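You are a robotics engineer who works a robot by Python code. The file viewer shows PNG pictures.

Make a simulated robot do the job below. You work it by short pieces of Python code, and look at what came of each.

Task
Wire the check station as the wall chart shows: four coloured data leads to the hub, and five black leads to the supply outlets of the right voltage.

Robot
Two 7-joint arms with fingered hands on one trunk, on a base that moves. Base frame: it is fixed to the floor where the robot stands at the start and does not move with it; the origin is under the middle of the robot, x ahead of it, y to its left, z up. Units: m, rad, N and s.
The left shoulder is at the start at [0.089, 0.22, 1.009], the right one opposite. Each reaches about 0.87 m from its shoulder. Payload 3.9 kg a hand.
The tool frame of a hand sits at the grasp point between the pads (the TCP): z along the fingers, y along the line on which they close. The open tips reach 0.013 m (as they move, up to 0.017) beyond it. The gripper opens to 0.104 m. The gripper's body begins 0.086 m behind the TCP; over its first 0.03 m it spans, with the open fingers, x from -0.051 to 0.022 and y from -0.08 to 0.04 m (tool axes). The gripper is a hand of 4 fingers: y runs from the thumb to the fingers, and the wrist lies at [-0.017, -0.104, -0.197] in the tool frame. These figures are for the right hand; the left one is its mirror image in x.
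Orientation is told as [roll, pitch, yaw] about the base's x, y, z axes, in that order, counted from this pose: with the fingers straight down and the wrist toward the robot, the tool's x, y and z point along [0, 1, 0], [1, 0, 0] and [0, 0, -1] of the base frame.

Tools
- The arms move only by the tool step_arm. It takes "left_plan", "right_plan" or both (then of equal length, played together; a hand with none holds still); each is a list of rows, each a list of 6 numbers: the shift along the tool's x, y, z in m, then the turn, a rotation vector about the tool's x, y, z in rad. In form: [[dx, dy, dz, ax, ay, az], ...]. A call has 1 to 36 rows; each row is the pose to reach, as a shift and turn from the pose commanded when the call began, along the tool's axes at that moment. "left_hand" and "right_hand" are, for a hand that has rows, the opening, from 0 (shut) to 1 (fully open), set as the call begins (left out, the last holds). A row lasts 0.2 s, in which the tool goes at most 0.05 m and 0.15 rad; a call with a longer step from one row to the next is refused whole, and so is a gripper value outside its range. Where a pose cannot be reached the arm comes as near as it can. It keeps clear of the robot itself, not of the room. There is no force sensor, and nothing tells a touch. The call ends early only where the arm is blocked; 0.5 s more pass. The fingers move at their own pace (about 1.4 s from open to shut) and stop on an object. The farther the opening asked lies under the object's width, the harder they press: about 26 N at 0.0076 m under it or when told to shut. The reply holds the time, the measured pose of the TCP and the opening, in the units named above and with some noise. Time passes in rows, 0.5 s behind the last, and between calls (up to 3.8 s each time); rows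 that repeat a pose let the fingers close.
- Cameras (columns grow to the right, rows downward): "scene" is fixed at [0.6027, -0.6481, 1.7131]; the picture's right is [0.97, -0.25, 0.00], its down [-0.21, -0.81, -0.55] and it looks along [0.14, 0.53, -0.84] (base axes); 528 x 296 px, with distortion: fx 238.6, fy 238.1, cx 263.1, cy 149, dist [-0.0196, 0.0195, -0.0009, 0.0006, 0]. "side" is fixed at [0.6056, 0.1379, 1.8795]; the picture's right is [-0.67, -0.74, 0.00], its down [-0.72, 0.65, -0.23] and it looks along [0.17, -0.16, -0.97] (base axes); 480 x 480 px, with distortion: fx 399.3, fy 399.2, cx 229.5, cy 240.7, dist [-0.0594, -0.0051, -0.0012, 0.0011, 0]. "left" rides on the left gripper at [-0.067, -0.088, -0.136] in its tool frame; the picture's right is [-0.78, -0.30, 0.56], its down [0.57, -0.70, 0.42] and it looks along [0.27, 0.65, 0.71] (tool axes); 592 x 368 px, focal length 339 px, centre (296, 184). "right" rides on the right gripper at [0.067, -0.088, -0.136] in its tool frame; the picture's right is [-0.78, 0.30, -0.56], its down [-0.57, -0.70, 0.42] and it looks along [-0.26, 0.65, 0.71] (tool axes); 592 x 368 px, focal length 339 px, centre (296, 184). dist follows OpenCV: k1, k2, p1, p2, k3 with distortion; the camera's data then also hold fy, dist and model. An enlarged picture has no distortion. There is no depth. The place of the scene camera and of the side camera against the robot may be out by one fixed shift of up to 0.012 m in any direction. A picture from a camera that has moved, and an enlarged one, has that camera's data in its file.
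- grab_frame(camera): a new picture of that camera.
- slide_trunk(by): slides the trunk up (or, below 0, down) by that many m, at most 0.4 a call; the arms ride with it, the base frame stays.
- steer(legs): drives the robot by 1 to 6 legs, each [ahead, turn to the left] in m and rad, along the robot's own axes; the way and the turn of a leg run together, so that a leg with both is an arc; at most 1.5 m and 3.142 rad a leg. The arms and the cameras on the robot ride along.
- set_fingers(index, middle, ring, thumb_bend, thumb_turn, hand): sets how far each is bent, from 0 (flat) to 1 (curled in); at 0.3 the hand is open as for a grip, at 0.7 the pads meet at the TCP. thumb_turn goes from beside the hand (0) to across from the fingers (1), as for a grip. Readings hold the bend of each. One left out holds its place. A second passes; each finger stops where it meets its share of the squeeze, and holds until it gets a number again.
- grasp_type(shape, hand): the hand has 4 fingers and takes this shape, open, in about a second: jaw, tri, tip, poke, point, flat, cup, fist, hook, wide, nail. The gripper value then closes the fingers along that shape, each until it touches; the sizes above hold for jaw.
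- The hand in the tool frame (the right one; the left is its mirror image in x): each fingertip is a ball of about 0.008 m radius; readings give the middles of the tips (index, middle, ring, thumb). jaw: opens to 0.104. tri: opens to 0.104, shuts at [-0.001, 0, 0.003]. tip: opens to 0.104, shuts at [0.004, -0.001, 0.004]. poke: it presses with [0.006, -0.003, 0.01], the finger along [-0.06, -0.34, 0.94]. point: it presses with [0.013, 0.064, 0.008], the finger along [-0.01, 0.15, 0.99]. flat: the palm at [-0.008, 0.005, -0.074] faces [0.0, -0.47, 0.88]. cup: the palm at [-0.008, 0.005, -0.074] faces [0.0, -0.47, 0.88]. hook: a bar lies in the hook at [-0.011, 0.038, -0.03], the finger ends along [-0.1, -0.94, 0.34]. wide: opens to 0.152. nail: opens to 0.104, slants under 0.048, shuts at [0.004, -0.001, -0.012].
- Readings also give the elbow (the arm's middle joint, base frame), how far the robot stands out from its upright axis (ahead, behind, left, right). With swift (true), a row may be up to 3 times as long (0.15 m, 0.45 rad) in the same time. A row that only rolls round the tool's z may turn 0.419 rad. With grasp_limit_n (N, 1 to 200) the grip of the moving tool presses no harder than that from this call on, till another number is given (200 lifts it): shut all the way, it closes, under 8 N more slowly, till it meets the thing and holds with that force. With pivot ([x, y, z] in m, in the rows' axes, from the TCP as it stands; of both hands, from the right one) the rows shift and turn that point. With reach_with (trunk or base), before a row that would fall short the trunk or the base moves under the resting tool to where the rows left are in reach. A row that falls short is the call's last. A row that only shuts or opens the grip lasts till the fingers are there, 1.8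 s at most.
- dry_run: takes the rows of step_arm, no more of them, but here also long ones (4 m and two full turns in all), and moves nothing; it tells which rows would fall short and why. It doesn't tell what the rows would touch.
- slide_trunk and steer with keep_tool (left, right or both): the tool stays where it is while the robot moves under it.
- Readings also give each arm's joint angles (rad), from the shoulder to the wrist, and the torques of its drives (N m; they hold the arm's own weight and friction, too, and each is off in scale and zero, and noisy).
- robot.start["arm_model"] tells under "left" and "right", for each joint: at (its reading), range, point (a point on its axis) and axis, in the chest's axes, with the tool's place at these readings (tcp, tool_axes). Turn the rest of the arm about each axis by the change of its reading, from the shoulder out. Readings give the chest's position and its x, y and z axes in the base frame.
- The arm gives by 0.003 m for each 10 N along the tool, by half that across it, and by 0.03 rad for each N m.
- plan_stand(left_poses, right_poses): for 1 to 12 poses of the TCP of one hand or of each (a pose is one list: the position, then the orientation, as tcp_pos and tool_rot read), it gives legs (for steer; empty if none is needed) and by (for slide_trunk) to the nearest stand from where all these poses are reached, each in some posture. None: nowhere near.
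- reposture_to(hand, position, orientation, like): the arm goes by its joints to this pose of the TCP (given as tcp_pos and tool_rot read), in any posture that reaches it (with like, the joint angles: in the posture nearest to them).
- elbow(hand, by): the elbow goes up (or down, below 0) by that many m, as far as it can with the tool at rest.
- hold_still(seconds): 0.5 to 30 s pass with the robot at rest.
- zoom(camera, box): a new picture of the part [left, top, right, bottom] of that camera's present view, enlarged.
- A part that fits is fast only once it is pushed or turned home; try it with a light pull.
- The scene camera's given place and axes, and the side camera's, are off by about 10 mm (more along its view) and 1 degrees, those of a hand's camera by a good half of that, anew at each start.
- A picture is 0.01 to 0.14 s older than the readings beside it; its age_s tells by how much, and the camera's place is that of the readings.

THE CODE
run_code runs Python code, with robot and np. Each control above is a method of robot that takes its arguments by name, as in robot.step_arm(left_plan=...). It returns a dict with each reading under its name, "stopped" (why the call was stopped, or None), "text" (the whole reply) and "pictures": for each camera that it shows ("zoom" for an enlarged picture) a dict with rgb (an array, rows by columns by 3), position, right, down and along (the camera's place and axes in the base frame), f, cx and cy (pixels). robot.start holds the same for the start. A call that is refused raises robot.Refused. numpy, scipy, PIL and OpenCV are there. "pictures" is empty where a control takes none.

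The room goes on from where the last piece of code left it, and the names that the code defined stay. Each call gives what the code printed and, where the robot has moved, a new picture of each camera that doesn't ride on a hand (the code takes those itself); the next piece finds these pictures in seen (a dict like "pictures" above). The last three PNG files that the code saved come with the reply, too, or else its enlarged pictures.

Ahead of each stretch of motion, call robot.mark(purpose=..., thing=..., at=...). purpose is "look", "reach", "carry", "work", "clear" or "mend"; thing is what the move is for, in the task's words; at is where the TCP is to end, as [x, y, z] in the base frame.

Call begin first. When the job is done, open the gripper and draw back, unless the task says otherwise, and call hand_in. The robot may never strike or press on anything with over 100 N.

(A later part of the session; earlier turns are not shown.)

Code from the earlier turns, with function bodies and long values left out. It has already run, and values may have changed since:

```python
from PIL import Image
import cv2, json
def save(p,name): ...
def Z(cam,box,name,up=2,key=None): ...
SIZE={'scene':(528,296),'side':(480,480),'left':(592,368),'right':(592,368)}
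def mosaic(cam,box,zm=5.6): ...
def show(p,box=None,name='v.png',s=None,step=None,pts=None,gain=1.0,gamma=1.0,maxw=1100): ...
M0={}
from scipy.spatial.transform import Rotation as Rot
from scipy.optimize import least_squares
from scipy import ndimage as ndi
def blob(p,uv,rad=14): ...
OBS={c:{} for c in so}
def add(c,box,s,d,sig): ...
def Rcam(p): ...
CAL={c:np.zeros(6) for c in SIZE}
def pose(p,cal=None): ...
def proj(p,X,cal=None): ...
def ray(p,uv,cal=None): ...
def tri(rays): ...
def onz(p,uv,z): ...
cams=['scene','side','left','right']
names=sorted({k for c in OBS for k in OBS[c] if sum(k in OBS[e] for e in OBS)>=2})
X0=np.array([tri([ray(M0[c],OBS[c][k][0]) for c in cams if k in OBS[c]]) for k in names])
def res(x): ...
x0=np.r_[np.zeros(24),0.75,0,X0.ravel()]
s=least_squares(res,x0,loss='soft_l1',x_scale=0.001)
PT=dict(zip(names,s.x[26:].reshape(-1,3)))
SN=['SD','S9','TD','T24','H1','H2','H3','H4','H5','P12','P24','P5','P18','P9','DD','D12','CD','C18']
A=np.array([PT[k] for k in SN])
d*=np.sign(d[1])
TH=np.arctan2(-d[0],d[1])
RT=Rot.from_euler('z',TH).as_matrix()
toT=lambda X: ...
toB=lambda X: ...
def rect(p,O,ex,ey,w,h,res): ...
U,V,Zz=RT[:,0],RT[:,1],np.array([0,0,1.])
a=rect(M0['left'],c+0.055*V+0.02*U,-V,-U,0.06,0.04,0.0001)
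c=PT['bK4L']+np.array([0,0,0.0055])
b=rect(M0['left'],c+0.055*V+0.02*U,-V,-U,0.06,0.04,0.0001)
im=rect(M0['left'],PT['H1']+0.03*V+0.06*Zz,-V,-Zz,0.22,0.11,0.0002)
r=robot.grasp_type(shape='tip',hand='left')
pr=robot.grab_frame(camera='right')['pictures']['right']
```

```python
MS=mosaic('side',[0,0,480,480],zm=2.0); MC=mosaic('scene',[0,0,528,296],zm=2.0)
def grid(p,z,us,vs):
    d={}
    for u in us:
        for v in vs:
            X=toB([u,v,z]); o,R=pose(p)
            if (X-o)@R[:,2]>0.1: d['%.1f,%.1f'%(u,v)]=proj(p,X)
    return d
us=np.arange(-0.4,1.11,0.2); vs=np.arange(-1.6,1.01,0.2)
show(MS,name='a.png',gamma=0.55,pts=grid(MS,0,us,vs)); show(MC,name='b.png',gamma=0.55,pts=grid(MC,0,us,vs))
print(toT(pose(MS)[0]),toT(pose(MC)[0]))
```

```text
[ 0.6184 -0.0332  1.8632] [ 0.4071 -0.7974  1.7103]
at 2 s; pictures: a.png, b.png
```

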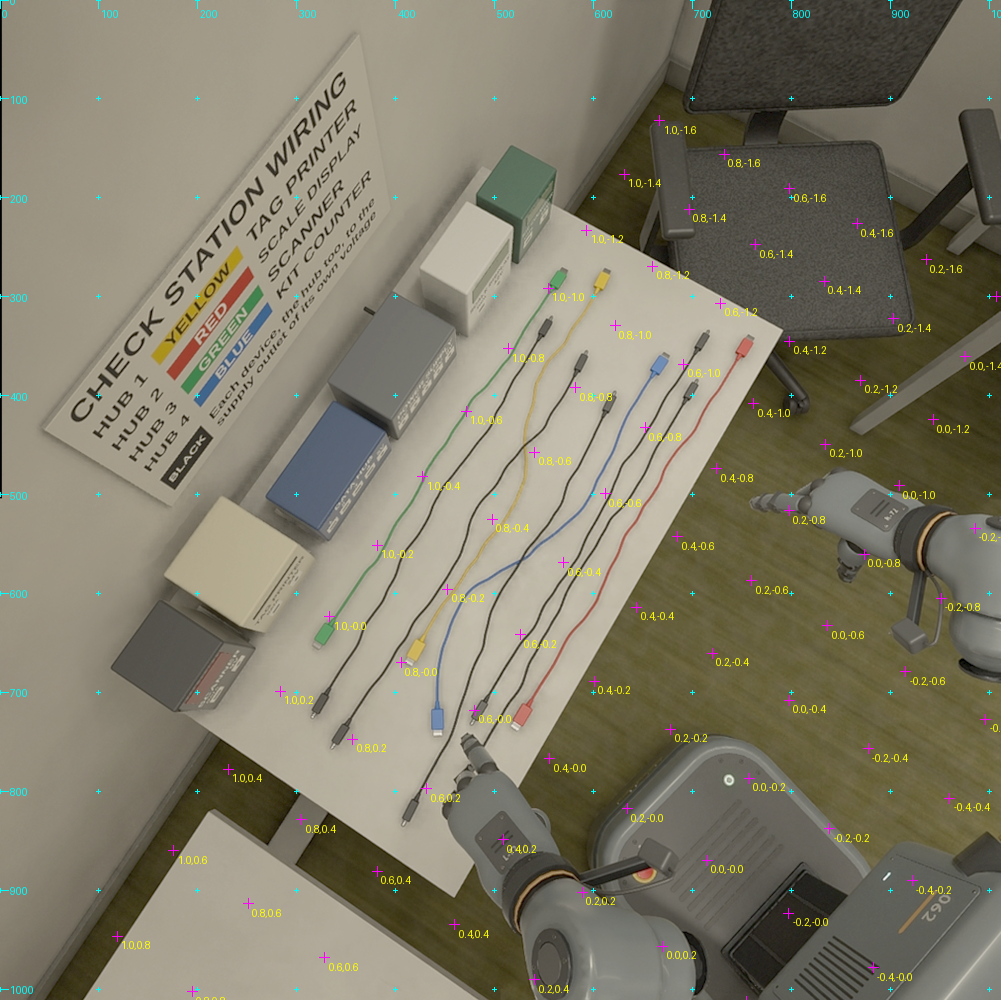

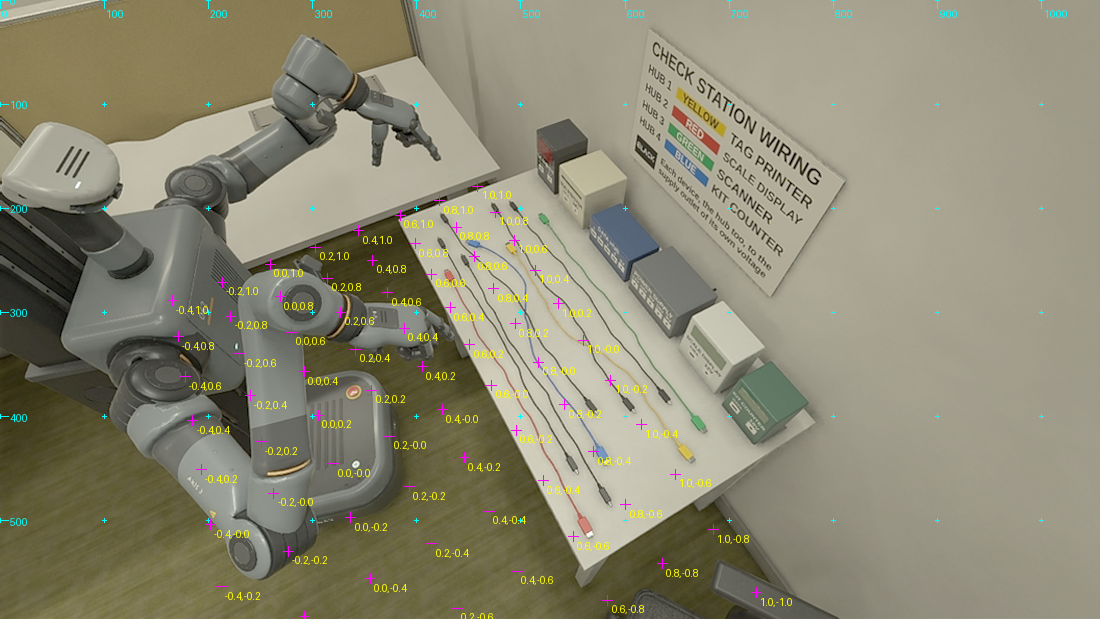

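```python
AM=robot.start['arm_model']
def FK(h,q):
    m=AM[h]; R=np.eye(3); t=np.zeros(3); ax=[];pt=[]
    for a,p,q0,qi in zip(m['axis'],m['point'],m['at'],q):
        a=np.array(a);a/=np.linalg.norm(a);p=np.array(p)
        ax.append(R@a); pt.append(R@p+t)
        Ri=cv2.Rodrigues(a*(qi-q0))[0]; t=t+R@(p-Ri@p); R=R@Ri
    return R@np.array(m['tcp'])+t, R@np.array(m['tool_axes']).T, np.array(ax), np.array(pt)
def IK(h,P,Rt,q0,it=80,pull=0.3):
    lim=np.array(AM[h]['range']); mid=lim.mean(1); half=(lim[:,1]-lim[:,0])/2; q=np.array(q0,float)
    for i in range(it):
        p,R,ax,pt=FK(h,q); e=np.r_[P-p,0.3*cv2.Rodrigues(Rt@R.T)[0].ravel()]
        J=np.vstack([np.cross(ax,p-pt).T,0.3*ax.T]); Ji=J.T@np.linalg.inv(J@J.T+1e-4*np.eye(6))
        x=(q-mid)/half; g=-(x**3)/half*(pull if i<it-8 else 0)
        dq=Ji@e+(np.eye(7)-np.linalg.pinv(J)@J)@g; n=np.abs(dq).max()
        if n>0.3: dq*=0.3/n
        q=np.clip(q+dq,lim[:,0],lim[:,1])
    return q,np.linalg.norm(e),np.minimum(q-lim[:,0],lim[:,1]-q),pt
def Rtool(h,yaw,al):
    # plug tip points along yaw (base frame); fingers lean toward the tip by al
    d=np.array([np.cos(yaw),np.sin(yaw),0]); z=np.sin(al)*d-np.cos(al)*Zz; e=np.cos(al)*d+np.sin(al)*Zz
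    x=e if h=='right' else -e
    return np.array([x,np.cross(z,x),z]).T
AL=np.radians(25)
def evalstand(h,u0,v0,psi,hz,tg):
    Rb=Rot.from_euler('z',TH+psi).as_matrix(); o=toB([u0,v0,hz]); out=[]
    for (u,v,z,yaw) in tg:
        q,e,m,pt=IK(h,Rb.T@(toB([u,v,z])-o),Rb.T@Rtool(h,TH+yaw,AL),AM[h]['at'],it=50)
        out.append((e,m.min(),m.argmin(),q,toT(Rb@pt[3]+o)))
    return out
tgL=[(0.84,-0.628,0.76,-np.pi/2),(0.781,-0.663,0.76,-np.pi/2),(0.671,-0.494,0.76,-np.pi/2),(0.541,-0.681,0.76,-np.pi/2),(0.578,-0.576,0.76,-np.pi/2),(0.89,-0.12,0.79,0),(0.89,-0.42,0.79,0),(0.89,-0.691,0.79,0),(0.83,-0.691,0.8,0)]
for st in [(0.21,-0.55,-35,1.15),(0.21,-0.55,-35,1.25),(0.21,-0.62,-20,1.2),(0.21,-0.5,-50,1.2),(0.18,-0.6,-35,1.2)]:
    print(st)
    for t,o in zip(tgL,evalstand('left',st[0],st[1],np.radians(st[2]),st[3],tgL)): print('  ',t[:2],'%.4f %.2f j%d'%(o[0],o[1],o[2]+1),np.round(o[3],2),np.round(o[4],2))
```

```text
(0.21, -0.55, -35, 1.15)
   (0.84, -0.628) 0.0000 0.59 j4 [-0.04  0.78 -0.38  1.93  0.18 -0.94  1.44] [ 0.52 -0.26  0.94]
   (0.781, -0.663) 0.0000 0.48 j4 [-0.07  0.73 -0.5   2.03  0.01 -1.03  1.56] [ 0.51 -0.26  0.92]
   (0.671, -0.494) 0.0000 0.12 j4 [-0.87  0.7  -0.15  2.39 -0.07 -0.7   1.37] [ 0.32 -0.16  1.  ]
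   (0.541, -0.681) 0.0000 0.22 j4 [-0.41  0.55 -0.95  2.29 -0.69 -1.24  1.79] [ 0.38 -0.24  0.91]
   (0.578, -0.576) 0.0000 0.08 j4 [-0.71  0.88 -0.65  2.44 -0.6  -0.95  1.9 ] [ 0.38 -0.15  1.  ]
   (0.89, -0.12) 0.0000 0.66 j6 [-0.09  0.38  0.69  1.59 -0.28 -1.34  1.68] [ 0.46 -0.3   0.89]
   (0.89, -0.42) 0.0000 0.18 j6 [ 0.09  0.37 -0.01  1.68 -0.4  -1.83  2.23] [ 0.5  -0.36  0.88]
   (0.89, -0.691) 0.0000 0.06 j6 [ 0.69  0.15 -0.41  1.02 -0.26 -1.95  2.64] [ 0.57 -0.53  0.95]
   (0.83, -0.691) 0.0162 0.00 j6 [ 0.53  0.01 -0.32  1.24 -0.53 -2.01  2.56] [ 0.52 -0.53  0.91]
(0.21, -0.55, -35, 1.25)
   (0.84, -0.628) 0.0000 0.89 j4 [-0.04  0.63 -0.45  1.63  0.02 -0.7   1.45] [ 0.5  -0.29  1.01]
   (0.781, -0.663) 0.0000 0.79 j4 [-0.08  0.59 -0.55  1.72 -0.16 -0.79  1.61] [ 0.48 -0.29  1.  ]
   (0.671, -0.494) 0.0000 0.40 j1 [-0.75  0.61 -0.28  2.05 -0.26 -0.5   1.48] [ 0.33 -0.19  1.07]
   (0.541, -0.681) 0.0000 0.54 j4 [-0.37  0.55 -0.96  1.97 -0.77 -1.03  2.03] [ 0.39 -0.25  1.  ]
   (0.578, -0.576) 0.0000 0.43 j4 [-0.64  0.73 -0.69  2.08 -0.75 -0.75  2.03] [ 0.36 -0.18  1.07]
   (0.89, -0.12) 0.0000 0.77 j2 [-0.11  0.37  0.6   1.33 -0.34 -1.1   1.87] [ 0.46 -0.3   0.99]
   (0.89, -0.42) 0.0000 0.41 j6 [ 0.07  0.31 -0.06  1.43 -0.44 -1.6   2.38] [ 0.49 -0.36  0.98]
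   (0.89, -0.691) 0.0000 0.15 j7 [ 0.75  0.14 -0.63  0.69 -0.04 -1.7   2.85] [ 0.58 -0.54  1.05]
   (0.83, -0.691) 0.0000 0.15 j6 [ 0.53  0.05 -0.46  0.99 -0.35 -1.85  2.78] [ 0.53 -0.52  1.01]
(0.21, -0.62, -20, 1.2)
   (0.84, -0.628) 0.0000 0.81 j4 [ 0.16  0.7  -0.61  1.7   0.23 -0.77  1.3 ] [ 0.48 -0.3   0.97]
   (0.781, -0.663) 0.0000 0.68 j4 [ 0.09  0.66 -0.68  1.83  0.05 -0.85  1.44] [ 0.45 -0.3   0.96]
   (0.671, -0.494) 0.0000 0.33 j4 [-0.6   0.85 -0.32  2.18  0.08 -0.58  1.26] [ 0.3  -0.2   1.03]
   (0.541, -0.681) 0.0000 0.33 j4 [-0.34  0.67 -1.01  2.18 -0.63 -1.    1.78] [ 0.33 -0.26  0.97]
   (0.578, -0.576) 0.0000 0.25 j4 [-0.58  0.89 -0.69  2.26 -0.49 -0.72  1.74] [ 0.3  -0.2   1.03]
   (0.89, -0.12) 0.0000 0.84 j6 [ 0.07  0.56  0.3   1.26 -0.18 -1.17  1.84] [ 0.45 -0.3   0.96]
   (0.89, -0.42) 0.0000 0.37 j6 [ 0.23  0.36 -0.24  1.44 -0.35 -1.63  2.28] [ 0.48 -0.38  0.94]
   (0.89, -0.691) 0.0000 0.25 j6 [ 0.81  0.07 -0.76  0.8  -0.03 -1.76  2.74] [ 0.56 -0.54  1.01]
   (0.83, -0.691) 0.0000 0.09 j6 [ 0.59  0.02 -0.63  1.1  -0.3  -1.91  2.67] [ 0.51 -0.53  0.97]
(0.21, -0.5, -50, 1.2)
   (0.84, -0.628) 0.0000 0.65 j4 [-0.29  0.63 -0.16  1.86  0.03 -0.85  1.47] [ 0.52 -0.26  0.97]
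   (0.781, -0.663) 0.0000 0.57 j4 [-0.29  0.62 -0.31  1.95 -0.14 -0.94  1.65] [ 0.51 -0.26  0.96]
   (0.671, -0.494) 0.0000 0.14 j1 [-1.01  0.47 -0.13  2.25 -0.33 -0.57  1.56] [ 0.34 -0.16  1.05]
   (0.541, -0.681) 0.0000 0.37 j4 [-0.47  0.52 -0.85  2.15 -0.77 -1.22  2.04] [ 0.44 -0.24  0.96]
   (0.578, -0.576) 0.0000 0.24 j4 [-0.81  0.77 -0.61  2.27 -0.78 -0.94  2.16] [ 0.43 -0.16  1.05]
   (0.89, -0.12) 0.0000 0.62 j2 [-0.21  0.22  0.96  1.59 -0.35 -1.22  1.7 ] [ 0.46 -0.32  0.93]
   (0.89, -0.42) 0.0000 0.29 j6 [-0.08  0.24  0.24  1.67 -0.51 -1.72  2.27] [ 0.49 -0.36  0.92]
   (0.89, -0.691) 0.0000 0.12 j6 [ 0.54  0.22 -0.18  1.01 -0.35 -1.89  2.69] [ 0.58 -0.53  0.97]
   (0.83, -0.691) 0.0000 0.03 j6 [ 0.42  0.05 -0.09  1.22 -0.59 -1.97  2.62] [ 0.52 -0.52  0.95]
(0.18, -0.6, -35, 1.2)
   (0.84, -0.628) 0.0000 0.76 j4 [-0.09  0.75 -0.31  1.75  0.25 -0.75  1.3 ] [ 0.48 -0.3   0.98]
   (0.781, -0.663) 0.0000 0.63 j4 [-0.15  0.71 -0.41  1.88  0.05 -0.83  1.47] [ 0.46 -0.3   0.97]
   (0.671, -0.494) 0.0000 0.31 j4 [-0.84  0.6  -0.05  2.21  0.16 -0.56  1.11] [ 0.28 -0.23  1.03]
   (0.541, -0.681) 0.0000 0.30 j4 [-0.49  0.72 -0.83  2.22 -0.66 -1.01  1.93] [ 0.36 -0.25  0.99]
   (0.578, -0.576) 0.0000 0.25 j4 [-0.86  0.74 -0.43  2.27 -0.54 -0.65  1.77] [ 0.29 -0.21  1.05]
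   (0.89, -0.12) 0.0000 0.89 j6 [-0.02  0.49  0.72  1.25 -0.26 -1.12  1.7 ] [ 0.47 -0.34  0.95]
   (0.89, -0.42) 0.0000 0.39 j6 [ 0.07  0.41  0.05  1.5  -0.36 -1.62  2.25] [ 0.47 -0.39  0.94]
   (0.89, -0.691) 0.0000 0.22 j6 [ 0.63  0.21 -0.39  0.95 -0.25 -1.79  2.64] [ 0.55 -0.55  0.99]
   (0.83, -0.691) 0.0000 0.09 j6 [ 0.45  0.12 -0.32  1.22 -0.44 -1.92  2.58] [ 0.5  -0.54  0.95]
at 2 s; pictures: none, as the robot has not moved
```

```python
def drive(st,legs):
    u,v,p=st
    for d,t in legs:
        c=d*np.sinc(t/2/np.pi); u+=c*np.cos(p+t/2); v+=c*np.sin(p+t/2); p+=t
    return np.array([u,v,p])
goal=np.array([0.19,-0.60,np.radians(-25)])
f=lambda x: drive([0,0,-TH],[(0.08,x[0]),(x[1],0),(0.10,x[2])])-goal
x=least_squares(f,[-1,0.5,1]).x; print(x)
LEGS=[[0.08,float(x[0])],[float(x[1]),0.0],[0.10,float(x[2])]]
robot.mark(purpose='reach',thing='green data lead',at=[0.976,-0.383,0.76])
r=robot.slide_trunk(by=0.22); print(r['stopped'],r['chest position'])
r=robot.steer(legs=LEGS[:1]); print(r['text'])
print(r['pictures'].keys())
for c in ('left','right'): save(robot.grab_frame(camera=c)['pictures'][c],c+'.png')
```

```text
[-1.1318  0.4744  0.9636]
None [0.0007, 0.0005, 1.2187]
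clock: 8.4
left_tcp_pos: [0.4523, -0.4218, 1.2765]
left_tool_rot: [0.001, 0.0, -1.119]
left_width: 0.0982
left_shape: tip
left_bend: [0.32, 0.93, 0.95, 0.3, 0.98]
left_fingertips: [[-0.0122, 0.0578, 0.0028], [0.0111, -0.003, -0.0452], [0.0301, -0.0064, -0.0538], [0.0005, -0.061, 0.001]]
left_joint angles: [1.131, 1.035, -0.302, 2.157, 1.232, -2.012, 1.026]
left_joint torques: [12.53, 5.55, 7.13, -0.35, -1.04, 0.49, 0.05]
left_elbow: [0.5721, -0.1298, 1.22]
right_tcp_pos: [0.0545, -0.581, 1.2508]
right_tool_rot: [0.0, -0.001, -1.119]
right_width: 0.0981
right_shape: tip
right_bend: [0.32, 0.93, 0.95, 0.3, 0.98]
right_fingertips: [[0.0119, 0.058, 0.0031], [-0.0111, -0.003, -0.0462], [-0.03, -0.0066, -0.0538], [-0.0004, -0.0604, 0.001]]
right_joint angles: [0.819, 1.117, -0.01, 2.29, 1.264, -2.009, 0.913]
right_joint torques: [16.97, 9.17, 9.74, -0.15, -1.18, 0.66, -0.09]
right_elbow: [-0.2358, -0.4649, 1.1784]
trunk travel left (down, up): [-0.672, 0.268]
robot x, y, heading: [0.0666, -0.0431, -1.118]
stands out: [0.58, 0.244, 0.497, 0.535]
chest position: [0.0642, -0.0406, 1.2179]
chest axes: [[0.437, -0.8995, 0.0004], [0.8995, 0.437, -0.0004], [0.0002, 0.0005, 1.0]]
dict_keys([])
at 8 s; pictures: scene, side, left.png, right.png
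```

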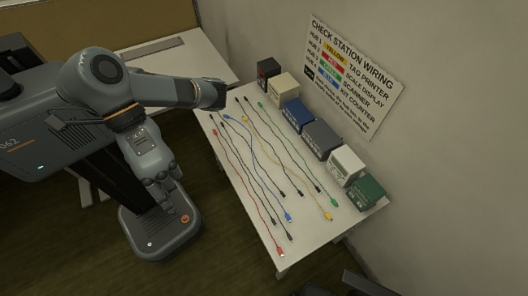

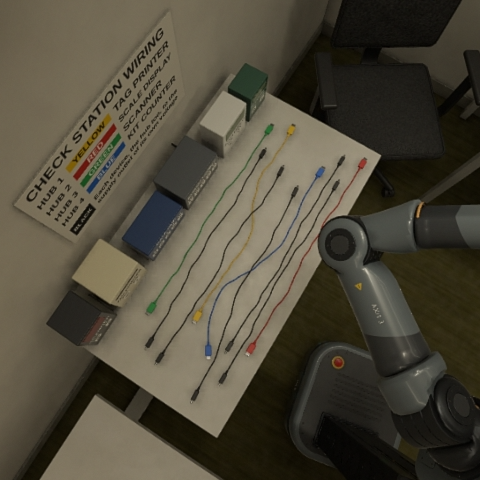

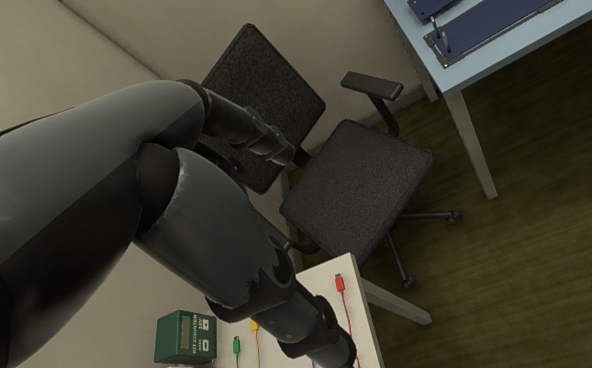

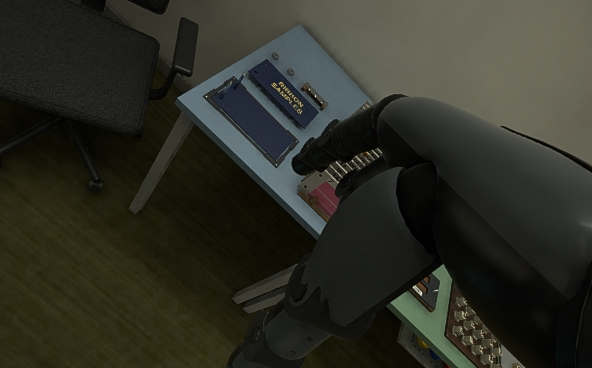

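```python
def stand(r):
    c=toT(r['chest position']); a=np.array(r['chest axes'])[0]; return np.array([c[0],c[1],np.arctan2(a[1],a[0])-TH])
st=stand(r); print(st)
f=lambda x: np.r_[drive(st,[(x[0],x[1]),(0.10,x[2])])-goal]
x=least_squares(f,[0.47,0,1]).x; print(x)
r=robot.steer(legs=[[float(x[0]),float(x[1])],[0.10,float(x[2])]]); print(r['text']); print(stand(r),np.degrees(stand(r)[2]))
for c in ('left','right'): save(robot.grab_frame(camera=c)['pictures'][c],c+'.png')
```

```text
[ 0.0511 -0.0562 -1.3867]
[ 0.4741 -0.025   0.9754]
clock: 14.1
left_tcp_pos: [0.8727, -0.4343, 1.2775]
left_tool_rot: [0.0, 0.001, -0.187]
left_width: 0.0982
left_shape: tip
left_bend: [0.32, 0.93, 0.95, 0.3, 0.98]
left_fingertips: [[-0.0122, 0.0578, 0.0028], [0.0111, -0.003, -0.0452], [0.0301, -0.0064, -0.0538], [0.0005, -0.061, 0.001]]
left_joint angles: [1.133, 1.035, -0.3, 2.155, 1.234, -2.014, 1.025]
left_joint torques: [12.86, 5.66, 7.16, -0.42, -1.04, 0.45, 0.03]
left_elbow: [0.7075, -0.1641, 1.2185]
right_tcp_pos: [0.7635, -0.8507, 1.2493]
right_tool_rot: [-0.001, 0.001, -0.186]
right_width: 0.0981
right_shape: tip
right_bend: [0.32, 0.93, 0.95, 0.3, 0.98]
right_fingertips: [[0.0119, 0.058, 0.0031], [-0.0111, -0.003, -0.0462], [-0.03, -0.0066, -0.0538], [-0.0004, -0.0604, 0.001]]
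right_joint angles: [0.82, 1.117, -0.01, 2.29, 1.264, -2.009, 0.913]
right_joint torques: [16.79, 8.95, 9.75, -0.48, -1.21, 0.66, -0.1]
right_elbow: [0.4949, -1.0138, 1.1794]
trunk travel left (down, up): [-0.672, 0.268]
robot x, y, heading: [0.3369, -0.5192, -0.189]
stands out: [0.581, 0.235, 0.497, 0.535]
chest position: [0.3345, -0.5184, 1.2203]
chest axes: [[0.9825, -0.1865, -0.0003], [0.1865, 0.9825, -0.0003], [0.0004, 0.0002, 1.0]]
[ 0.1852 -0.5885 -0.4557] -26.111951402773805
at 14 s; pictures: scene, side, left.png, right.png
```

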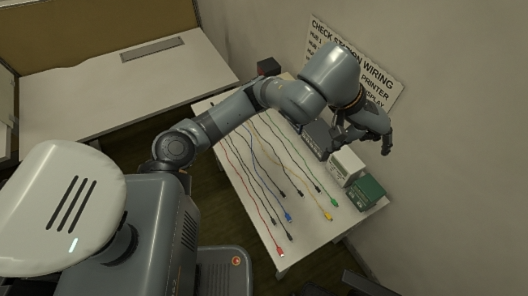

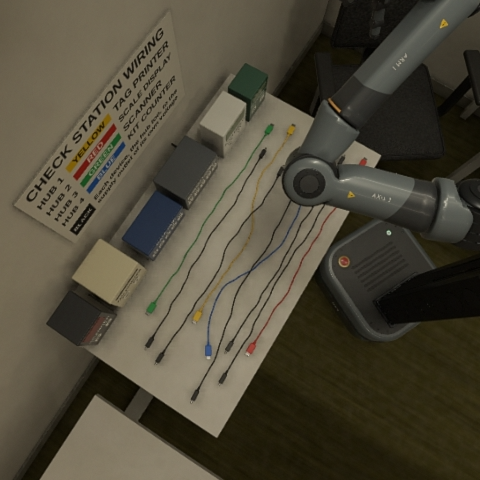

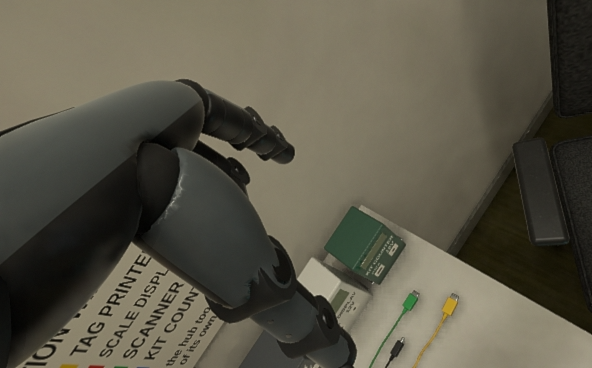

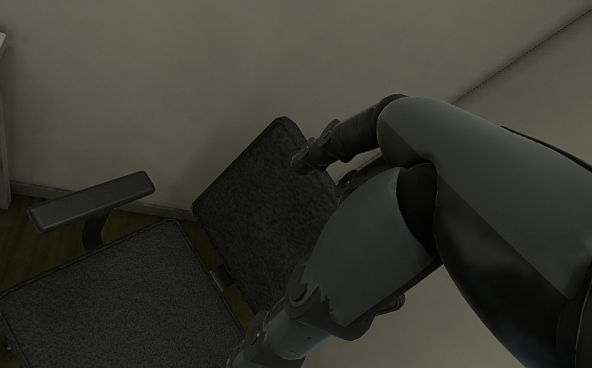

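```python
from scipy.spatial import ConvexHull
def fib(n):
    i=np.arange(n)+.5; ph=np.arccos(1-2*i/n); t=np.pi*(1+5**.5)*i
    return np.c_[np.cos(t)*np.sin(ph),np.sin(t)*np.sin(ph),np.cos(ph)]
SPH=np.vstack([fib(260),np.eye(3),-np.eye(3)]); CIR=np.array([[0,np.cos(a),np.sin(a)] for a in np.arange(32)*np.pi/16])
SG=np.array([[a,b,c] for a in(-1,1) for b in(-1,1) for c in(-1,1)])
# L,W,H,r, tipLen, tipW, tipH, bootLen, bootR0, bootR1, taperLen, taperIn
DIM={'d':np.array([27,16,9,1.6,9,12,4.5,10,3.6,2.7,2,0.8])*1e-3,'k':np.array([27,11,11,1.8,9.2,5.5,5.5,10,3.7,2.7,2,1.3])*1e-3}
def parts(kind,D=None):
    L,W,H,r,tl,tw,th,bl,b0,b1,pl,pi_=DIM[kind] if D is None else D
    body=np.vstack([np.array([-L/2,0,0])+s*(np.array([L,W,H])/2-r)+r*SPH[(SPH*s>=0).all(1)] for s in SG])
    if kind=='d':
        q=np.array([[0,b,c] for b in(-.5,.5) for c in(-.5,.5)])
        tip=np.vstack([q*[0,tw,th],q*[0,tw,th]+[tl-pl,0,0],q*[0,tw-2*pi_,th-2*pi_]+[tl,0,0]])
    else:
        tip=np.vstack([CIR*tw/2,CIR*tw/2+[tl-pl,0,0],CIR*(tw/2-pi_)+[tl,0,0]])
    boot=np.vstack([CIR*b0+[-L,0,0],CIR*b1+[-L-bl,0,0]])
    return [body,tip,boot]
def contour(p,kind,P,R,D=None,ds=None):
    ps=parts(kind,D); uv=[proj(p,P+q@R.T) for q in ps]; hs=[ConvexHull(u) for u in uv]
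    sc=p['f']/np.linalg.norm(P-pose(p)[0]); ds=ds or max(2,0.0006*sc)
    out=[]
    for k,(u,h) in enumerate(zip(uv,hs)):
        v=h.vertices; a=u[v]; b=np.roll(a,-1,0); ln=np.linalg.norm(b-a,axis=1); cs=np.r_[0,np.cumsum(ln)]
        s=np.arange(ds/2,cs[-1],ds); i=np.searchsorted(cs,s)-1; t=(s-cs[i])/ln[i]
        pt=a[i]+(b[i]-a[i])*t[:,None]; e=(b[i]-a[i])/ln[i][:,None]; n=np.c_[e[:,1],-e[:,0]]
        ok=np.ones(len(s),bool)
        for j,h2 in enumerate(hs):
            if j!=k: ok&=(pt@h2.equations[:,:2].T+h2.equations[:,2]).max(1)>0.0005*sc
        if k==2:
            x=ps[2][v[i],0]*(1-t)+ps[2][np.roll(v,-1)[i],0]*t; ok&=x>ps[2][:,0].min()+0.0006
        for m in np.nonzero(ok)[0]: out.append((k,v[i[m]],np.roll(v,-1)[i[m]],t[m],pt[m,0],pt[m,1],n[m,0],n[m,1]))
    return np.array(out),sc
def cpts(c,kind,D=None):
    ps=parts(kind,D); off=np.cumsum([0]+[len(q) for q in ps]); A=np.vstack(ps); k=c[:,0].astype(int)
    return A[off[k]+c[:,1].astype(int)]*(1-c[:,3:4])+A[off[k]+c[:,2].astype(int)]*c[:,3:4]
def edges(p,c,rng,thr=3.0):
    if 'fl' not in p: p['fl']=cv2.GaussianBlur(p['rgb'].astype(np.float32),(0,0),0.8)
    s=np.arange(-rng-1,rng+1.01,0.5); n=c[:,6:8]; tg=np.c_[-n[:,1],n[:,0]]; pr=0
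    for o in(-1.2,0,1.2):
        q=(c[:,None,4:6]+n[:,None]*s[None,:,None]+o*tg[:,None]).astype(np.float32)
        pr=pr+cv2.remap(p['fl'],q[...,0],q[...,1],cv2.INTER_LINEAR,borderMode=cv2.BORDER_REPLICATE)/3
    g=np.linalg.norm(pr[:,2:]-pr[:,:-2],axis=2); ss=s[1:-1]
    w=g*np.exp(-0.5*(ss/(rng*0.9))**2); i=np.clip(w.argmax(1),1,len(ss)-2); a=np.arange(len(c))
    y0,y1,y2=g[a,i-1],g[a,i],g[a,i+1]; d=np.clip(0.5*(y0-y2)/np.minimum(y0-2*y1+y2,-1e-6),-1,1)
    H,W=p['rgb'].shape[:2]
    ok=(y1>thr)&(y1>=y0*0.98)&(y1>=y2*0.98)&(c[:,4]>3)&(c[:,4]<W-4)&(c[:,5]>3)&(c[:,5]<H-4)
    if 'mask' in p: ok&=~p['mask'][np.clip(c[:,5].astype(int),0,H-1),np.clip(c[:,4].astype(int),0,W-1)]
    return c[:,4:6]+n*(ss[i]+0.5*d)[:,None],ok
def yawR(a): return Rot.from_euler('z',a).as_matrix()
def fitplug(views,kind,P,R,prior=None,rngs=(0.002,0.0012,0.0007,0.0005,0.0004),info=False):
    P=np.array(P,float)
    for rg in rngs:
        dat=[]
        for p in views:
            c,sc=contour(p,kind,P,R); e,ok=edges(p,c,max(1.5,rg*sc)); 
            dat.append((p,cpts(c[ok],kind),e[ok],c[ok,6:8],max(0.5,0.00008*sc),len(c)))
        def f(x):
            Pn=P+x[:3]; Rn=R@Rot.from_rotvec(x[3:]).as_matrix()
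            r=[((proj(p,Pn+X@Rn.T)-e)*n).sum(1)/sg for p,X,e,n,sg,_ in dat]
            return np.concatenate(r),Pn,Rn
        def g(x):
            r,Pn,Rn=f(x); cs=1.5*max(1,rg/0.0005); r=np.sign(r)*cs*np.sqrt(np.log1p((r/cs)**2))*0.4
            return np.r_[r,prior(Pn,Rn)] if prior else r
        s=least_squares(g,np.zeros(6),x_scale=[1e-3]*3+[0.03]*3,max_nfev=30); r,P,R=f(s.x)
    if info:
        cov=np.linalg.inv(s.jac.T@s.jac+1e-6*np.eye(6))
        return P,R,dict(n=len(r),tot=sum(d[5] for d in dat),inl=float(np.mean(np.abs(r)<2)),med=float(np.median(np.abs(r))),sd=np.sqrt(np.diag(cov)))
    return P,R
def overlay(p,kind,P,R,name=None,half=0.035,size=520,gamma=0.6,extra=None):
    c,sc=contour(p,kind,P,R); m=proj(p,P-0.012*R[:,0]); h=half*sc; s=size/(2*h)
    M=np.array([[s,0,-(m[0]-h)*s],[0,s,-(m[1]-h)*s]]); im=cv2.warpAffine(p['rgb'],M,(size,size),flags=cv2.INTER_CUBIC)
    im=((im/255.)**gamma*255).astype(np.uint8)
    for q in c[::2,4:6]:
        X=(q-m+h)*s; cv2.circle(im,(int(X[0]*16),int(X[1]*16)),14,(255,0,255),-1,cv2.LINE_AA,4)
    if extra is not None:
        for q in proj(p,extra):
            X=(q-m+h)*s; cv2.circle(im,(int(X[0]*16),int(X[1]*16)),14,(0,255,255),-1,cv2.LINE_AA,4)
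    if name: Image.fromarray(im).save(name)
    return im
ZT=0.7516
def flatprior(kind,sz=0.0004):
    return lambda P,R: np.array([(P[2]-ZT-DIM[kind][2]/2)/sz,R[2,0]/0.01,R[2,1]/0.01])
PL={}
yaw0={'GL':90,'K1L':92,'K2L':90,'YL':92,'BL':125,'K3L':93,'K4L':90,'K5L':90,'RL':90,'GR':-90,'K1R':-87,'K2R':-85,'YR':-86,'K3R':-85,'BR':-91,'K4R':-90,'K5R':-90,'RR':-91}
VIS={'left':['GL','K1L','K2L','YL','BL','K4L','K5L','RL'],'right':['K1R','K3R','BR']}
kindof=lambda k:'k' if k[0]=='K' else 'd'
for k,a in yaw0.items():
    R=yawR(TH+np.radians(a)); P=PT['b'+k]+0.037*R[:,0]
    vs=[M0['scene']]+([M0['side']] if k!='K5L' else [])+[M0[c] for c in VIS if k in VIS[c]]
    P,R,inf=fitplug(vs,kindof(k),P,R,flatprior(kindof(k),0.002),info=True); PL[k]=(P,R)
    print(k,toT(P),np.round(Rot.from_matrix(RT.T@R).as_euler('xyz',degrees=True),1),inf['n'],inf['tot'],round(inf['inl'],2),round(inf['med'],2))
Image.fromarray(np.vstack([np.hstack([overlay(M0[c],kindof(k),*PL[k]) for c in('left','side')]) for k in('RL','K4L')])).save('a.png')
```

```text
GL [0.838  0.0236 0.7555] [ 0.1 -0.2 90.6] 243 336 0.94 0.38
K1L [0.789  0.1033 0.7565] [ 0.5  0.  92.3] 253 320 1.0 0.44
K2L [0.7438 0.1219 0.7568] [ 0.6  0.  89.8] 251 316 1.0 0.77
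YL [ 0.7174 -0.0249  0.7564] [ 0.1 -0.2 93.3] 239 351 0.99 0.4
BL [0.6364 0.0341 0.7557] [  0.1   0.  124.1] 205 361 0.95 0.7
K3L [0.6108 0.1527 0.7556] [ 0.2 -0.1 94.3] 106 152 1.0 0.77
K4L [ 0.6017 -0.0027  0.757 ] [ 0.5  0.1 90.1] 211 336 0.91 0.88
K5L [0.5713 0.0762 0.7613] [ 0.6  0.  90.3] 143 233 0.92 0.6
RL [ 0.5493 -0.0292  0.756 ] [-0.   0.1 90. ] 201 389 0.95 0.47
GR [ 0.8403 -0.6414  0.7551] [ -0.1  -0.1 -90.1] 130 167 1.0 0.66
K1R [ 0.8158 -0.5614  0.7562] [ -0.3  -0.1 -87.9] 234 281 1.0 0.41
K2R [ 0.7416 -0.5407  0.7559] [ -0.3  -0.1 -84.6] 126 151 1.0 0.58
YR [ 0.7828 -0.6763  0.7547] [  0.1  -0.  -84.6] 104 174 1.0 0.36
K3R [ 0.6727 -0.5067  0.7567] [ -0.3  -0.3 -84.7] 233 306 0.99 0.75
BR [ 0.6376 -0.6003  0.7557] [ -0.    0.2 -91.9] 201 324 0.93 0.59
K4R [ 0.6016 -0.6685  0.756 ] [ -0.1  -0.1 -89.8] 113 157 0.97 0.54
K5R [ 0.5782 -0.5886  0.756 ] [  0.1  -0.1 -89.7] 101 155 1.0 0.75
RR [ 0.5424 -0.6944  0.7552] [  0.1  -0.  -89.9] 114 182 0.9 0.31
at 14 s; pictures: a.png
```

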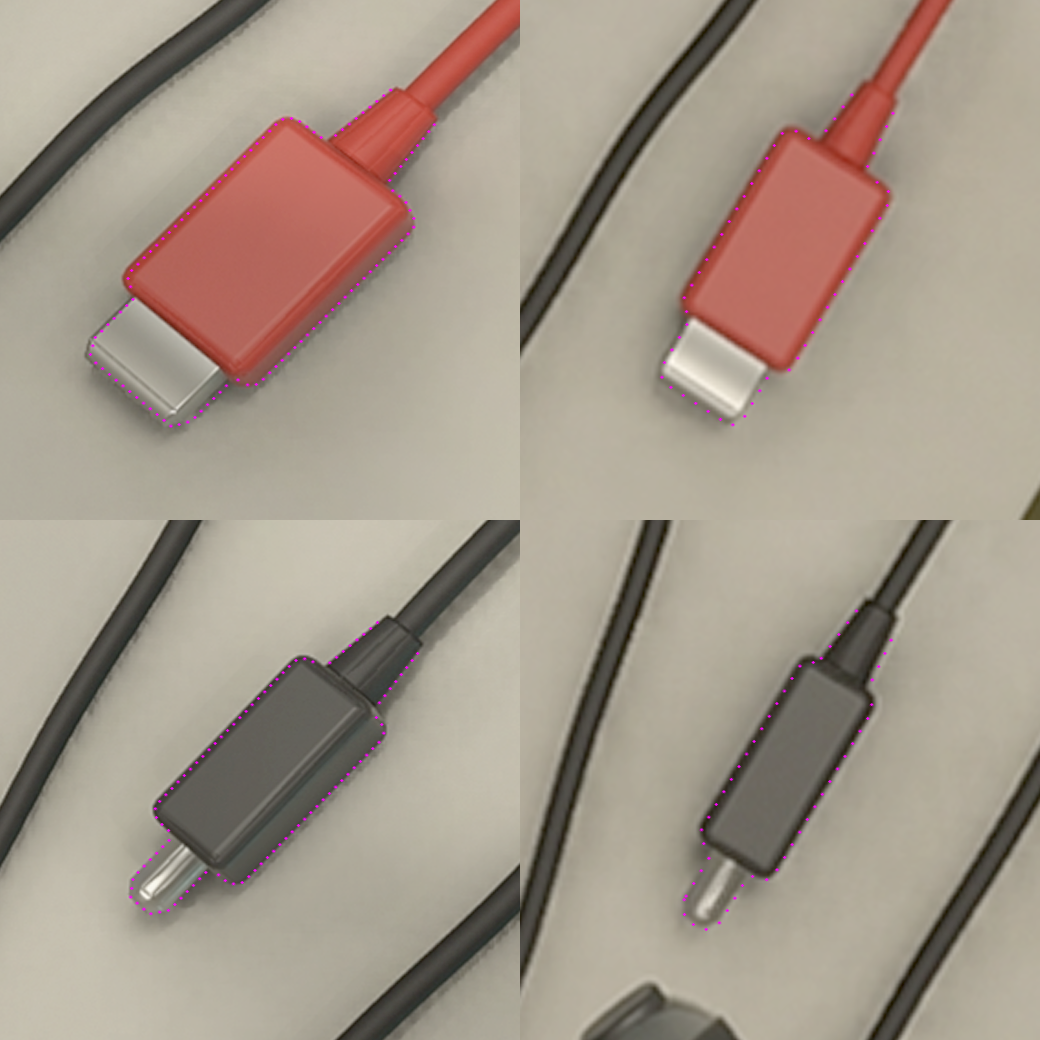

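```python
from scipy.spatial.transform import Slerp
from scipy.interpolate import PchipInterpolator
R0=np.array([[0,1,0],[1,0,0],[0,0,-1.]]).T
LAST=r; CMD={}; LOG=[]
def meas(h,r=None):
    r=r or LAST; return np.array(r[h+'_tcp_pos']), Rot.from_euler('xyz',r[h+'_tool_rot']).as_matrix()@R0
def rows_from(P0,R0_,poses):
    return [[float(v) for v in np.r_[R0_.T@(P-P0),Rot.from_matrix(R0_.T@R).as_rotvec()]] for P,R in poses]
def path(start,wps,vmax=0.04,wmax=0.13,rad=0.04,ease=(2,2.5),nmin=1):
    # polyline with rounded corners, eased start and end
    ps=[start]+list(wps); Pp=np.array([p[0] for p in ps]); Rr=Rot.from_matrix([p[1] for p in ps])
    seg=np.maximum(np.maximum(np.linalg.norm(np.diff(Pp,axis=0),axis=1)/vmax,(Rr[:-1].inv()*Rr[1:]).magnitude()/wmax),1e-4)
    T=np.r_[0,np.cumsum(seg)]; t=np.linspace(0,T[-1],801)
    Pd=np.array([np.interp(t,T,Pp[:,i]) for i in range(3)]).T; Q=Slerp(T,Rr)(t).as_quat()
    for i in range(1,len(Q)):
        if Q[i]@Q[i-1]<0: Q[i]*=-1
    if len(ps)>2:
        sg=min(rad/vmax*0.5,seg.min()*0.4)/T[-1]*800; n=int(4*sg)+1; n=min(n,799)
        def sm(A):
            B=np.vstack([2*A[0]-A[n:0:-1],A,2*A[-1]-A[-2:-n-2:-1]]); return ndi.gaussian_filter1d(B,max(sg,0.01),axis=0)[n:-n]
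        Pd=sm(Pd); Q=sm(Q)
    N=max(nmin,int(np.ceil(T[-1]+(ease[0]+ease[1])/2)))
    k=np.linspace(0,N,2001); v=np.minimum(1,np.minimum(k/max(ease[0],1e-3),(N-k)/max(ease[1],1e-3)))+1e-6
    s=np.cumsum(v); s=(s-s[0])/(s[-1]-s[0]); si=np.interp(np.arange(1,N+1),k,s)*800
    ix=np.arange(801)
    out=[(np.array([np.interp(x,ix,Pd[:,i]) for i in range(3)]),Rot.from_quat([np.interp(x,ix,Q[:,i]) for i in range(4)]).as_matrix()) for x in si]
    out[-1]=ps[-1]; return out
def run(h,poses,grip=None,dry=False,start=None,**kw):
    global LAST
    P0,Ra=start or meas(h); rows=rows_from(P0,Ra,poses); a={h+'_plan':rows}
    if dry: return robot.dry_run(**a)
    if grip is not None: a[h+'_hand']=float(grip)
    r=robot.step_arm(**a,**kw); LAST=r; CMD[h]=poses[-1]; LOG.append(r)
    P,R=meas(h); print('[%s] rows %d stopped %s t %.1f err(uvz) mm %s rot mrad %s w %.4f q %s'%(h,len(rows),r['stopped'],r['clock'],np.round(toT(P-poses[-1][0])*1e3,1),np.round(toT(Rot.from_matrix(R@poses[-1][1].T).as_rotvec())*1e3),r[h+'_width'],np.round(r[h+'_joint angles'],2)))
    return r
TIPS={'d':(np.array([0.0077,0.0150,0.0055]),np.array([0,-0.0160,0.0048])),'k':(np.array([0.0075,0.0125,0.005]),np.array([0,-0.0135,0.0042]))}
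def graspframe(h,kind,al=None,back=0.015,up=None):
    # pose of the plug in the tool frame
    al=AL if al is None else al; m=np.array([1 if h=='right' else -1,1,1]); a,b=TIPS[kind][0]*m,TIPS[kind][1]*m
    g=(a-b)/np.linalg.norm(a-b); z=np.array([0,0,1.]); z-=g*(g@z); z/=np.linalg.norm(z); e=np.cross(g,z)*m[0]
    d=np.cos(al)*e+np.sin(al)*z; n=np.sin(al)*e-np.cos(al)*z; Rp=np.array([d,np.cross(n,d),n]).T
    up=0.008-DIM[kind][2]/2 if up is None else up
    return (a+b)/2+back*d-up*n,Rp
def toolfor(Pp,Rp,G):
    R=Rp@G[1].T; return Pp-R@G[0],R
def lift(T,dz): return (T[0]+np.array([0,0,dz]),T[1])
def flat(k):
    P,R=PL[k]; return np.array([P[0],P[1],ZT+DIM[kindof(k)][2]/2]),yawR(np.arctan2(R[1,0],R[0,0]))
G=graspframe('left','d'); Tg=toolfor(*flat('GR'),G); print(G,toT(Tg[0]))
ps=path(meas('left'),[lift(Tg,0.16),lift(Tg,0.05)],rad=0.1); print(len(ps))
print(run('left',ps,dry=True)['text'])
for k in ('H1','P9','C18'):
    Ti=toolfor(PT[k],yawR(TH),G); print(k,robot.dry_run(left_plan=rows_from(*meas('left'),[lift(Tg,0.05),lift(Ti,0.05),Ti]))['text'])
```

```text
(array([-0.0156, -0.0036,  0.0147]), array([[-0.8773, -0.241 , -0.4149],
       [-0.2275,  0.9703, -0.0826],
       [ 0.4225,  0.0219, -0.9061]])) [ 0.8397 -0.6207  0.7626]
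15
every row is in reach
left fingertips at the last pose, as now bent (base frame): [[1.031, -0.36, 0.811], [0.96, -0.352, 0.849], [0.947, -0.335, 0.85], [0.922, -0.406, 0.817]]
H1 every row is in reach
left fingertips at the last pose, as now bent (base frame): [[0.869, 0.173, 0.795], [0.861, 0.103, 0.834], [0.844, 0.089, 0.834], [0.915, 0.064, 0.801]]
P9 every row is in reach
left fingertips at the last pose, as now bent (base frame): [[0.949, -0.117, 0.795], [0.94, -0.188, 0.834], [0.924, -0.201, 0.834], [0.994, -0.226, 0.801]]
C18 every row is in reach
left fingertips at the last pose, as now bent (base frame): [[1.02, -0.377, 0.795], [1.011, -0.448, 0.833], [0.995, -0.461, 0.834], [1.066, -0.486, 0.801]]
at 14 s; pictures: scene, side
```

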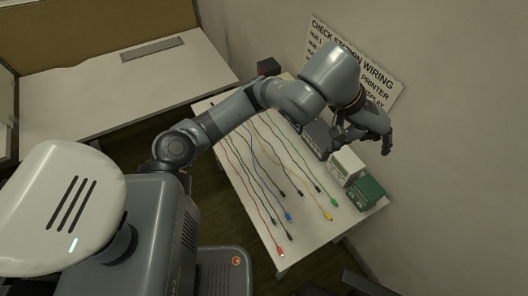

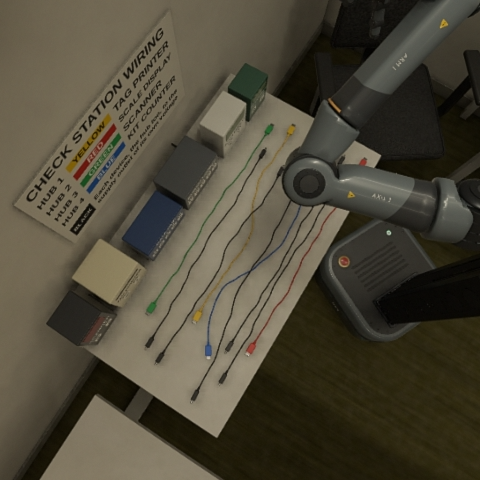

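```python
robot.mark(purpose='reach',thing='green data lead',at=[float(v) for v in Tg[0]])
r=run('left',ps,grip=0.24); print(r['text'])
pl=robot.grab_frame(camera='left')['pictures']['left']; pl['cam']='left'
show(pl,name='a.png',gamma=0.7,s=1.8)
for i in range(3):
    q=robot.grab_frame(camera='left')['pictures']['left']; print(q['position'],q['right'],q['along'])
```

```text
[left] rows 15 stopped None t 17.5 err(uvz) mm [-1.4 -1.5 -0.3] rot mrad [ 5. -1. -4.] w 0.0222 q [ 0.27  0.9  -0.72  1.78  0.26 -0.97  1.77]
clock: 17.5
left_tcp_pos: [0.9732, -0.3779, 0.8123]
left_tool_rot: [-0.425, 0.081, 0.494]
left_width: 0.0222
left_shape: tip
left_bend: [0.61, 0.93, 0.95, 0.62, 1.0]
left_fingertips: [[-0.0077, 0.0195, 0.0039], [0.011, -0.0027, -0.0451], [0.0301, -0.0064, -0.0538], [-0.0004, -0.0211, 0.0027]]
left_joint angles: [0.269, 0.902, -0.724, 1.782, 0.257, -0.969, 1.772]
left_joint torques: [10.84, 6.62, 7.86, 4.97, -1.32, 0.42, 0.06]
left_elbow: [0.5768, -0.1208, 1.039]
right_tcp_pos: [0.7634, -0.851, 1.2492]
right_tool_rot: [-0.001, 0.001, -0.186]
right_width: 0.0981
right_shape: tip
right_bend: [0.32, 0.93, 0.95, 0.3, 0.98]
right_fingertips: [[0.0119, 0.058, 0.0031], [-0.0111, -0.003, -0.0462], [-0.03, -0.0066, -0.0538], [-0.0004, -0.0604, 0.001]]
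right_joint angles: [0.819, 1.117, -0.01, 2.292, 1.262, -2.007, 0.913]
right_joint torques: [16.84, 8.69, 9.77, -0.04, -1.16, 0.69, -0.12]
right_elbow: [0.4949, -1.0138, 1.1794]
left joints allow a turn about the tool's z of: [6.283, -2.094]
trunk travel left (down, up): [-0.672, 0.268]
robot x, y, heading: [0.3369, -0.5192, -0.189]
stands out: [0.644, 0.235, 0.513, 0.535]
chest position: [0.3356, -0.5182, 1.2206]
chest axes: [[0.9825, -0.1864, -0.0002], [0.1864, 0.9825, 0.0], [0.0002, 0.0, 1.0]]
[ 0.9081 -0.4171  0.9718] [ 0.1704 -0.9719 -0.1628] [ 0.5406  0.2304 -0.8091]
[ 0.9081 -0.4171  0.9718] [ 0.1704 -0.9719 -0.1628] [ 0.5406  0.2304 -0.8091]
[ 0.9081 -0.4171  0.9718] [ 0.1704 -0.9719 -0.1628] [ 0.5406  0.2304 -0.8091]
at 17 s; pictures: scene, side, a.png
```

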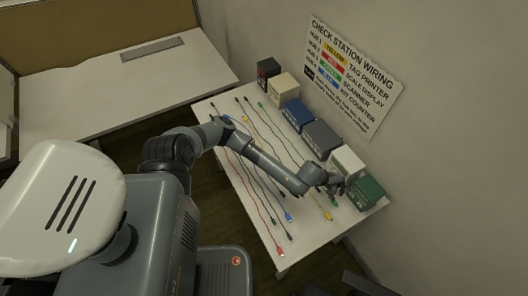

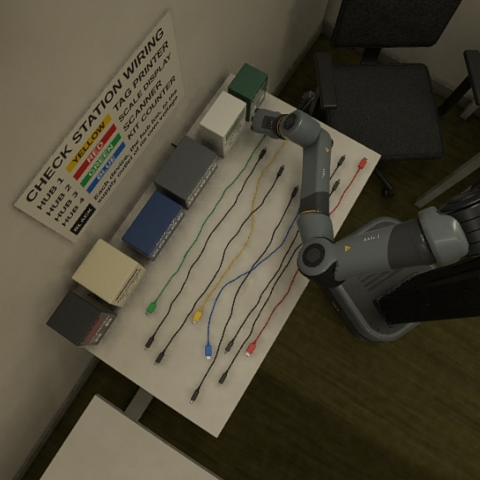

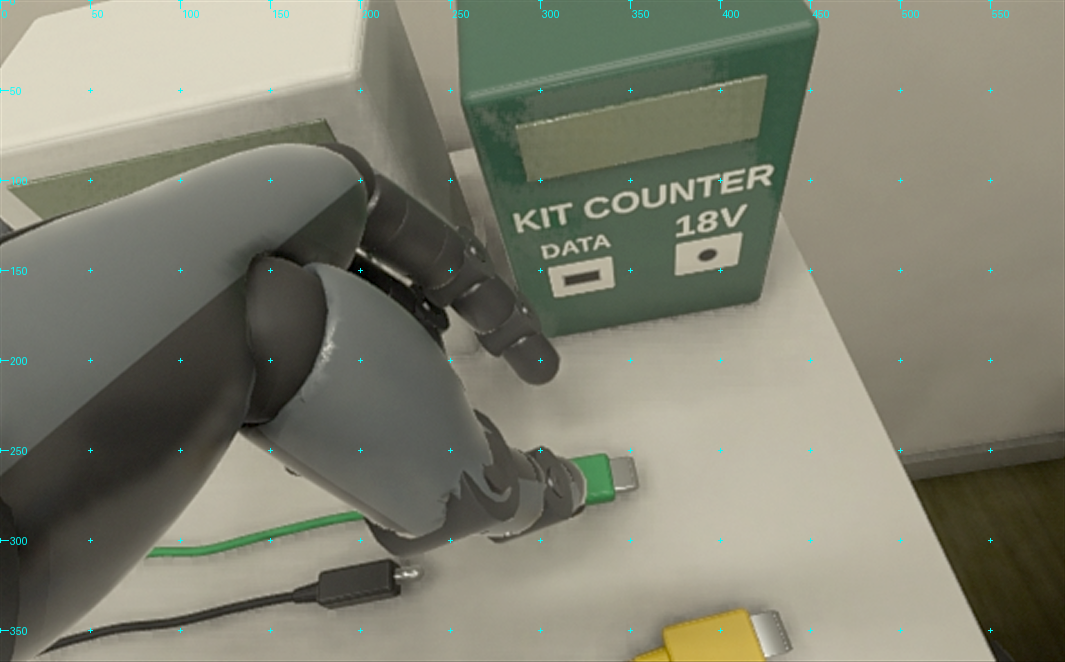

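```python
def zoomat(cam,X,zm=6,cur=None):
    # enlarged picture centred on the 3-D point X
    p=cur or robot.grab_frame(camera=cam)['pictures'][cam]; p['cam']=cam; W,H=SIZE[cam]
    o,R=pose(p); q=(np.asarray(X)-o)@R; x=q[:2]/q[2]
    if 'dist' in p:
        k1,k2,p1,p2,_=p['dist']; r2=x@x; x=x*(1+k1*r2+k2*r2*r2)
    u,v=p['cx']+p['f']*x[0],p['cy']+p['f']*x[1]; w,h=W/zm,H/zm
    l=float(np.clip(u-w/2,0,W-w)); t=float(np.clip(v-h/2,0,H-h))
    z=robot.zoom(camera=cam,box=[l,t,l+w,t+h])['pictures']['zoom']; z['cam']=cam; return z
def sock_tpl(k,res):
    xs=(np.arange(-int(0.0105/res),int(0.0105/res)+1))*res; ys=(np.arange(-int(0.0075/res),int(0.0075/res)+1))*res
    x,y=np.meshgrid(xs,ys); data=k in('SD','TD','H1','H2','H3','H4','DD','CD')
    d=np.maximum(abs(x)-0.0070,abs(y)-0.0031) if data else np.hypot(x,y)-0.0035
    return cv2.GaussianBlur(np.clip(d/res+0.5,0,1).astype(np.float32),(0,0),0.0003/res)
def sock_obs(p,k,rng=0.006,res=0.0002):
    t=sock_tpl(k,res); n=int(rng/res); h,w=t.shape; O=PT[k]+V*(w//2+n)*res+Zz*(h//2+n)*res
    uv=proj(p,PT[k]); H,W=p['rgb'].shape[:2]
    if not(5<uv[0]<W-5 and 5<uv[1]<H-5): return None,0
    im=rect(p,O,-V,-Zz,(w+2*n+.5)*res,(h+2*n+.5)*res,res).astype(np.float32).mean(2)
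    m=cv2.matchTemplate(im,t,cv2.TM_CCOEFF_NORMED); j,i=np.unravel_index(m.argmax(),m.shape)
    if not(0<i<2*n and 0<j<2*n): return None,0
    di=0.5*(m[j,i-1]-m[j,i+1])/(m[j,i-1]-2*m[j,i]+m[j,i+1]); dj=0.5*(m[j-1,i]-m[j+1,i])/(m[j-1,i]-2*m[j,i]+m[j+1,i])
    return proj(p,PT[k]-V*(i+di-n)*res-Zz*(j+dj-n)*res),float(m[j,i])
ML1=mosaic('left',[160,100,480,368],zm=5.6); RD1=LAST
for k in('CD','C18'):
    uv,q=sock_obs(ML1,k); print(k,uv,q,proj(ML1,PT[k]))
P,R=meas('left'); tp=P+np.array(LAST['left_fingertips'])@R.T
ex=[]
show(ML1,name='a.png',gamma=0.7,pts={**{k:proj(ML1,PT[k]) for k in('CD','C18')},**{'tip%d'%i:proj(ML1,tp[i]) for i in(0,3)},**{k:contour(ML1,kindof(k),*PL[k])[0][:,4:6] for k in('GR','K1R','YR')}})
zs=zoomat('scene',P); show(zs,name='b.png',gamma=0.6,s=2,pts={'tip%d'%i:proj(zs,tp[i]) for i in(0,1,3)})
zd=zoomat('side',P); show(zd,name='c.png',gamma=0.6,s=2,pts={'tip%d'%i:proj(zd,tp[i]) for i in(0,1,3)})
```

```text
CD [916.2029 306.0821] 0.9503814578056335 [905.9938 336.6987]
C18 [1306.6739  234.4157] 0.9822127819061279 [1305.9779  264.2021]
at 17 s; pictures: a.png, b.png, c.png
```

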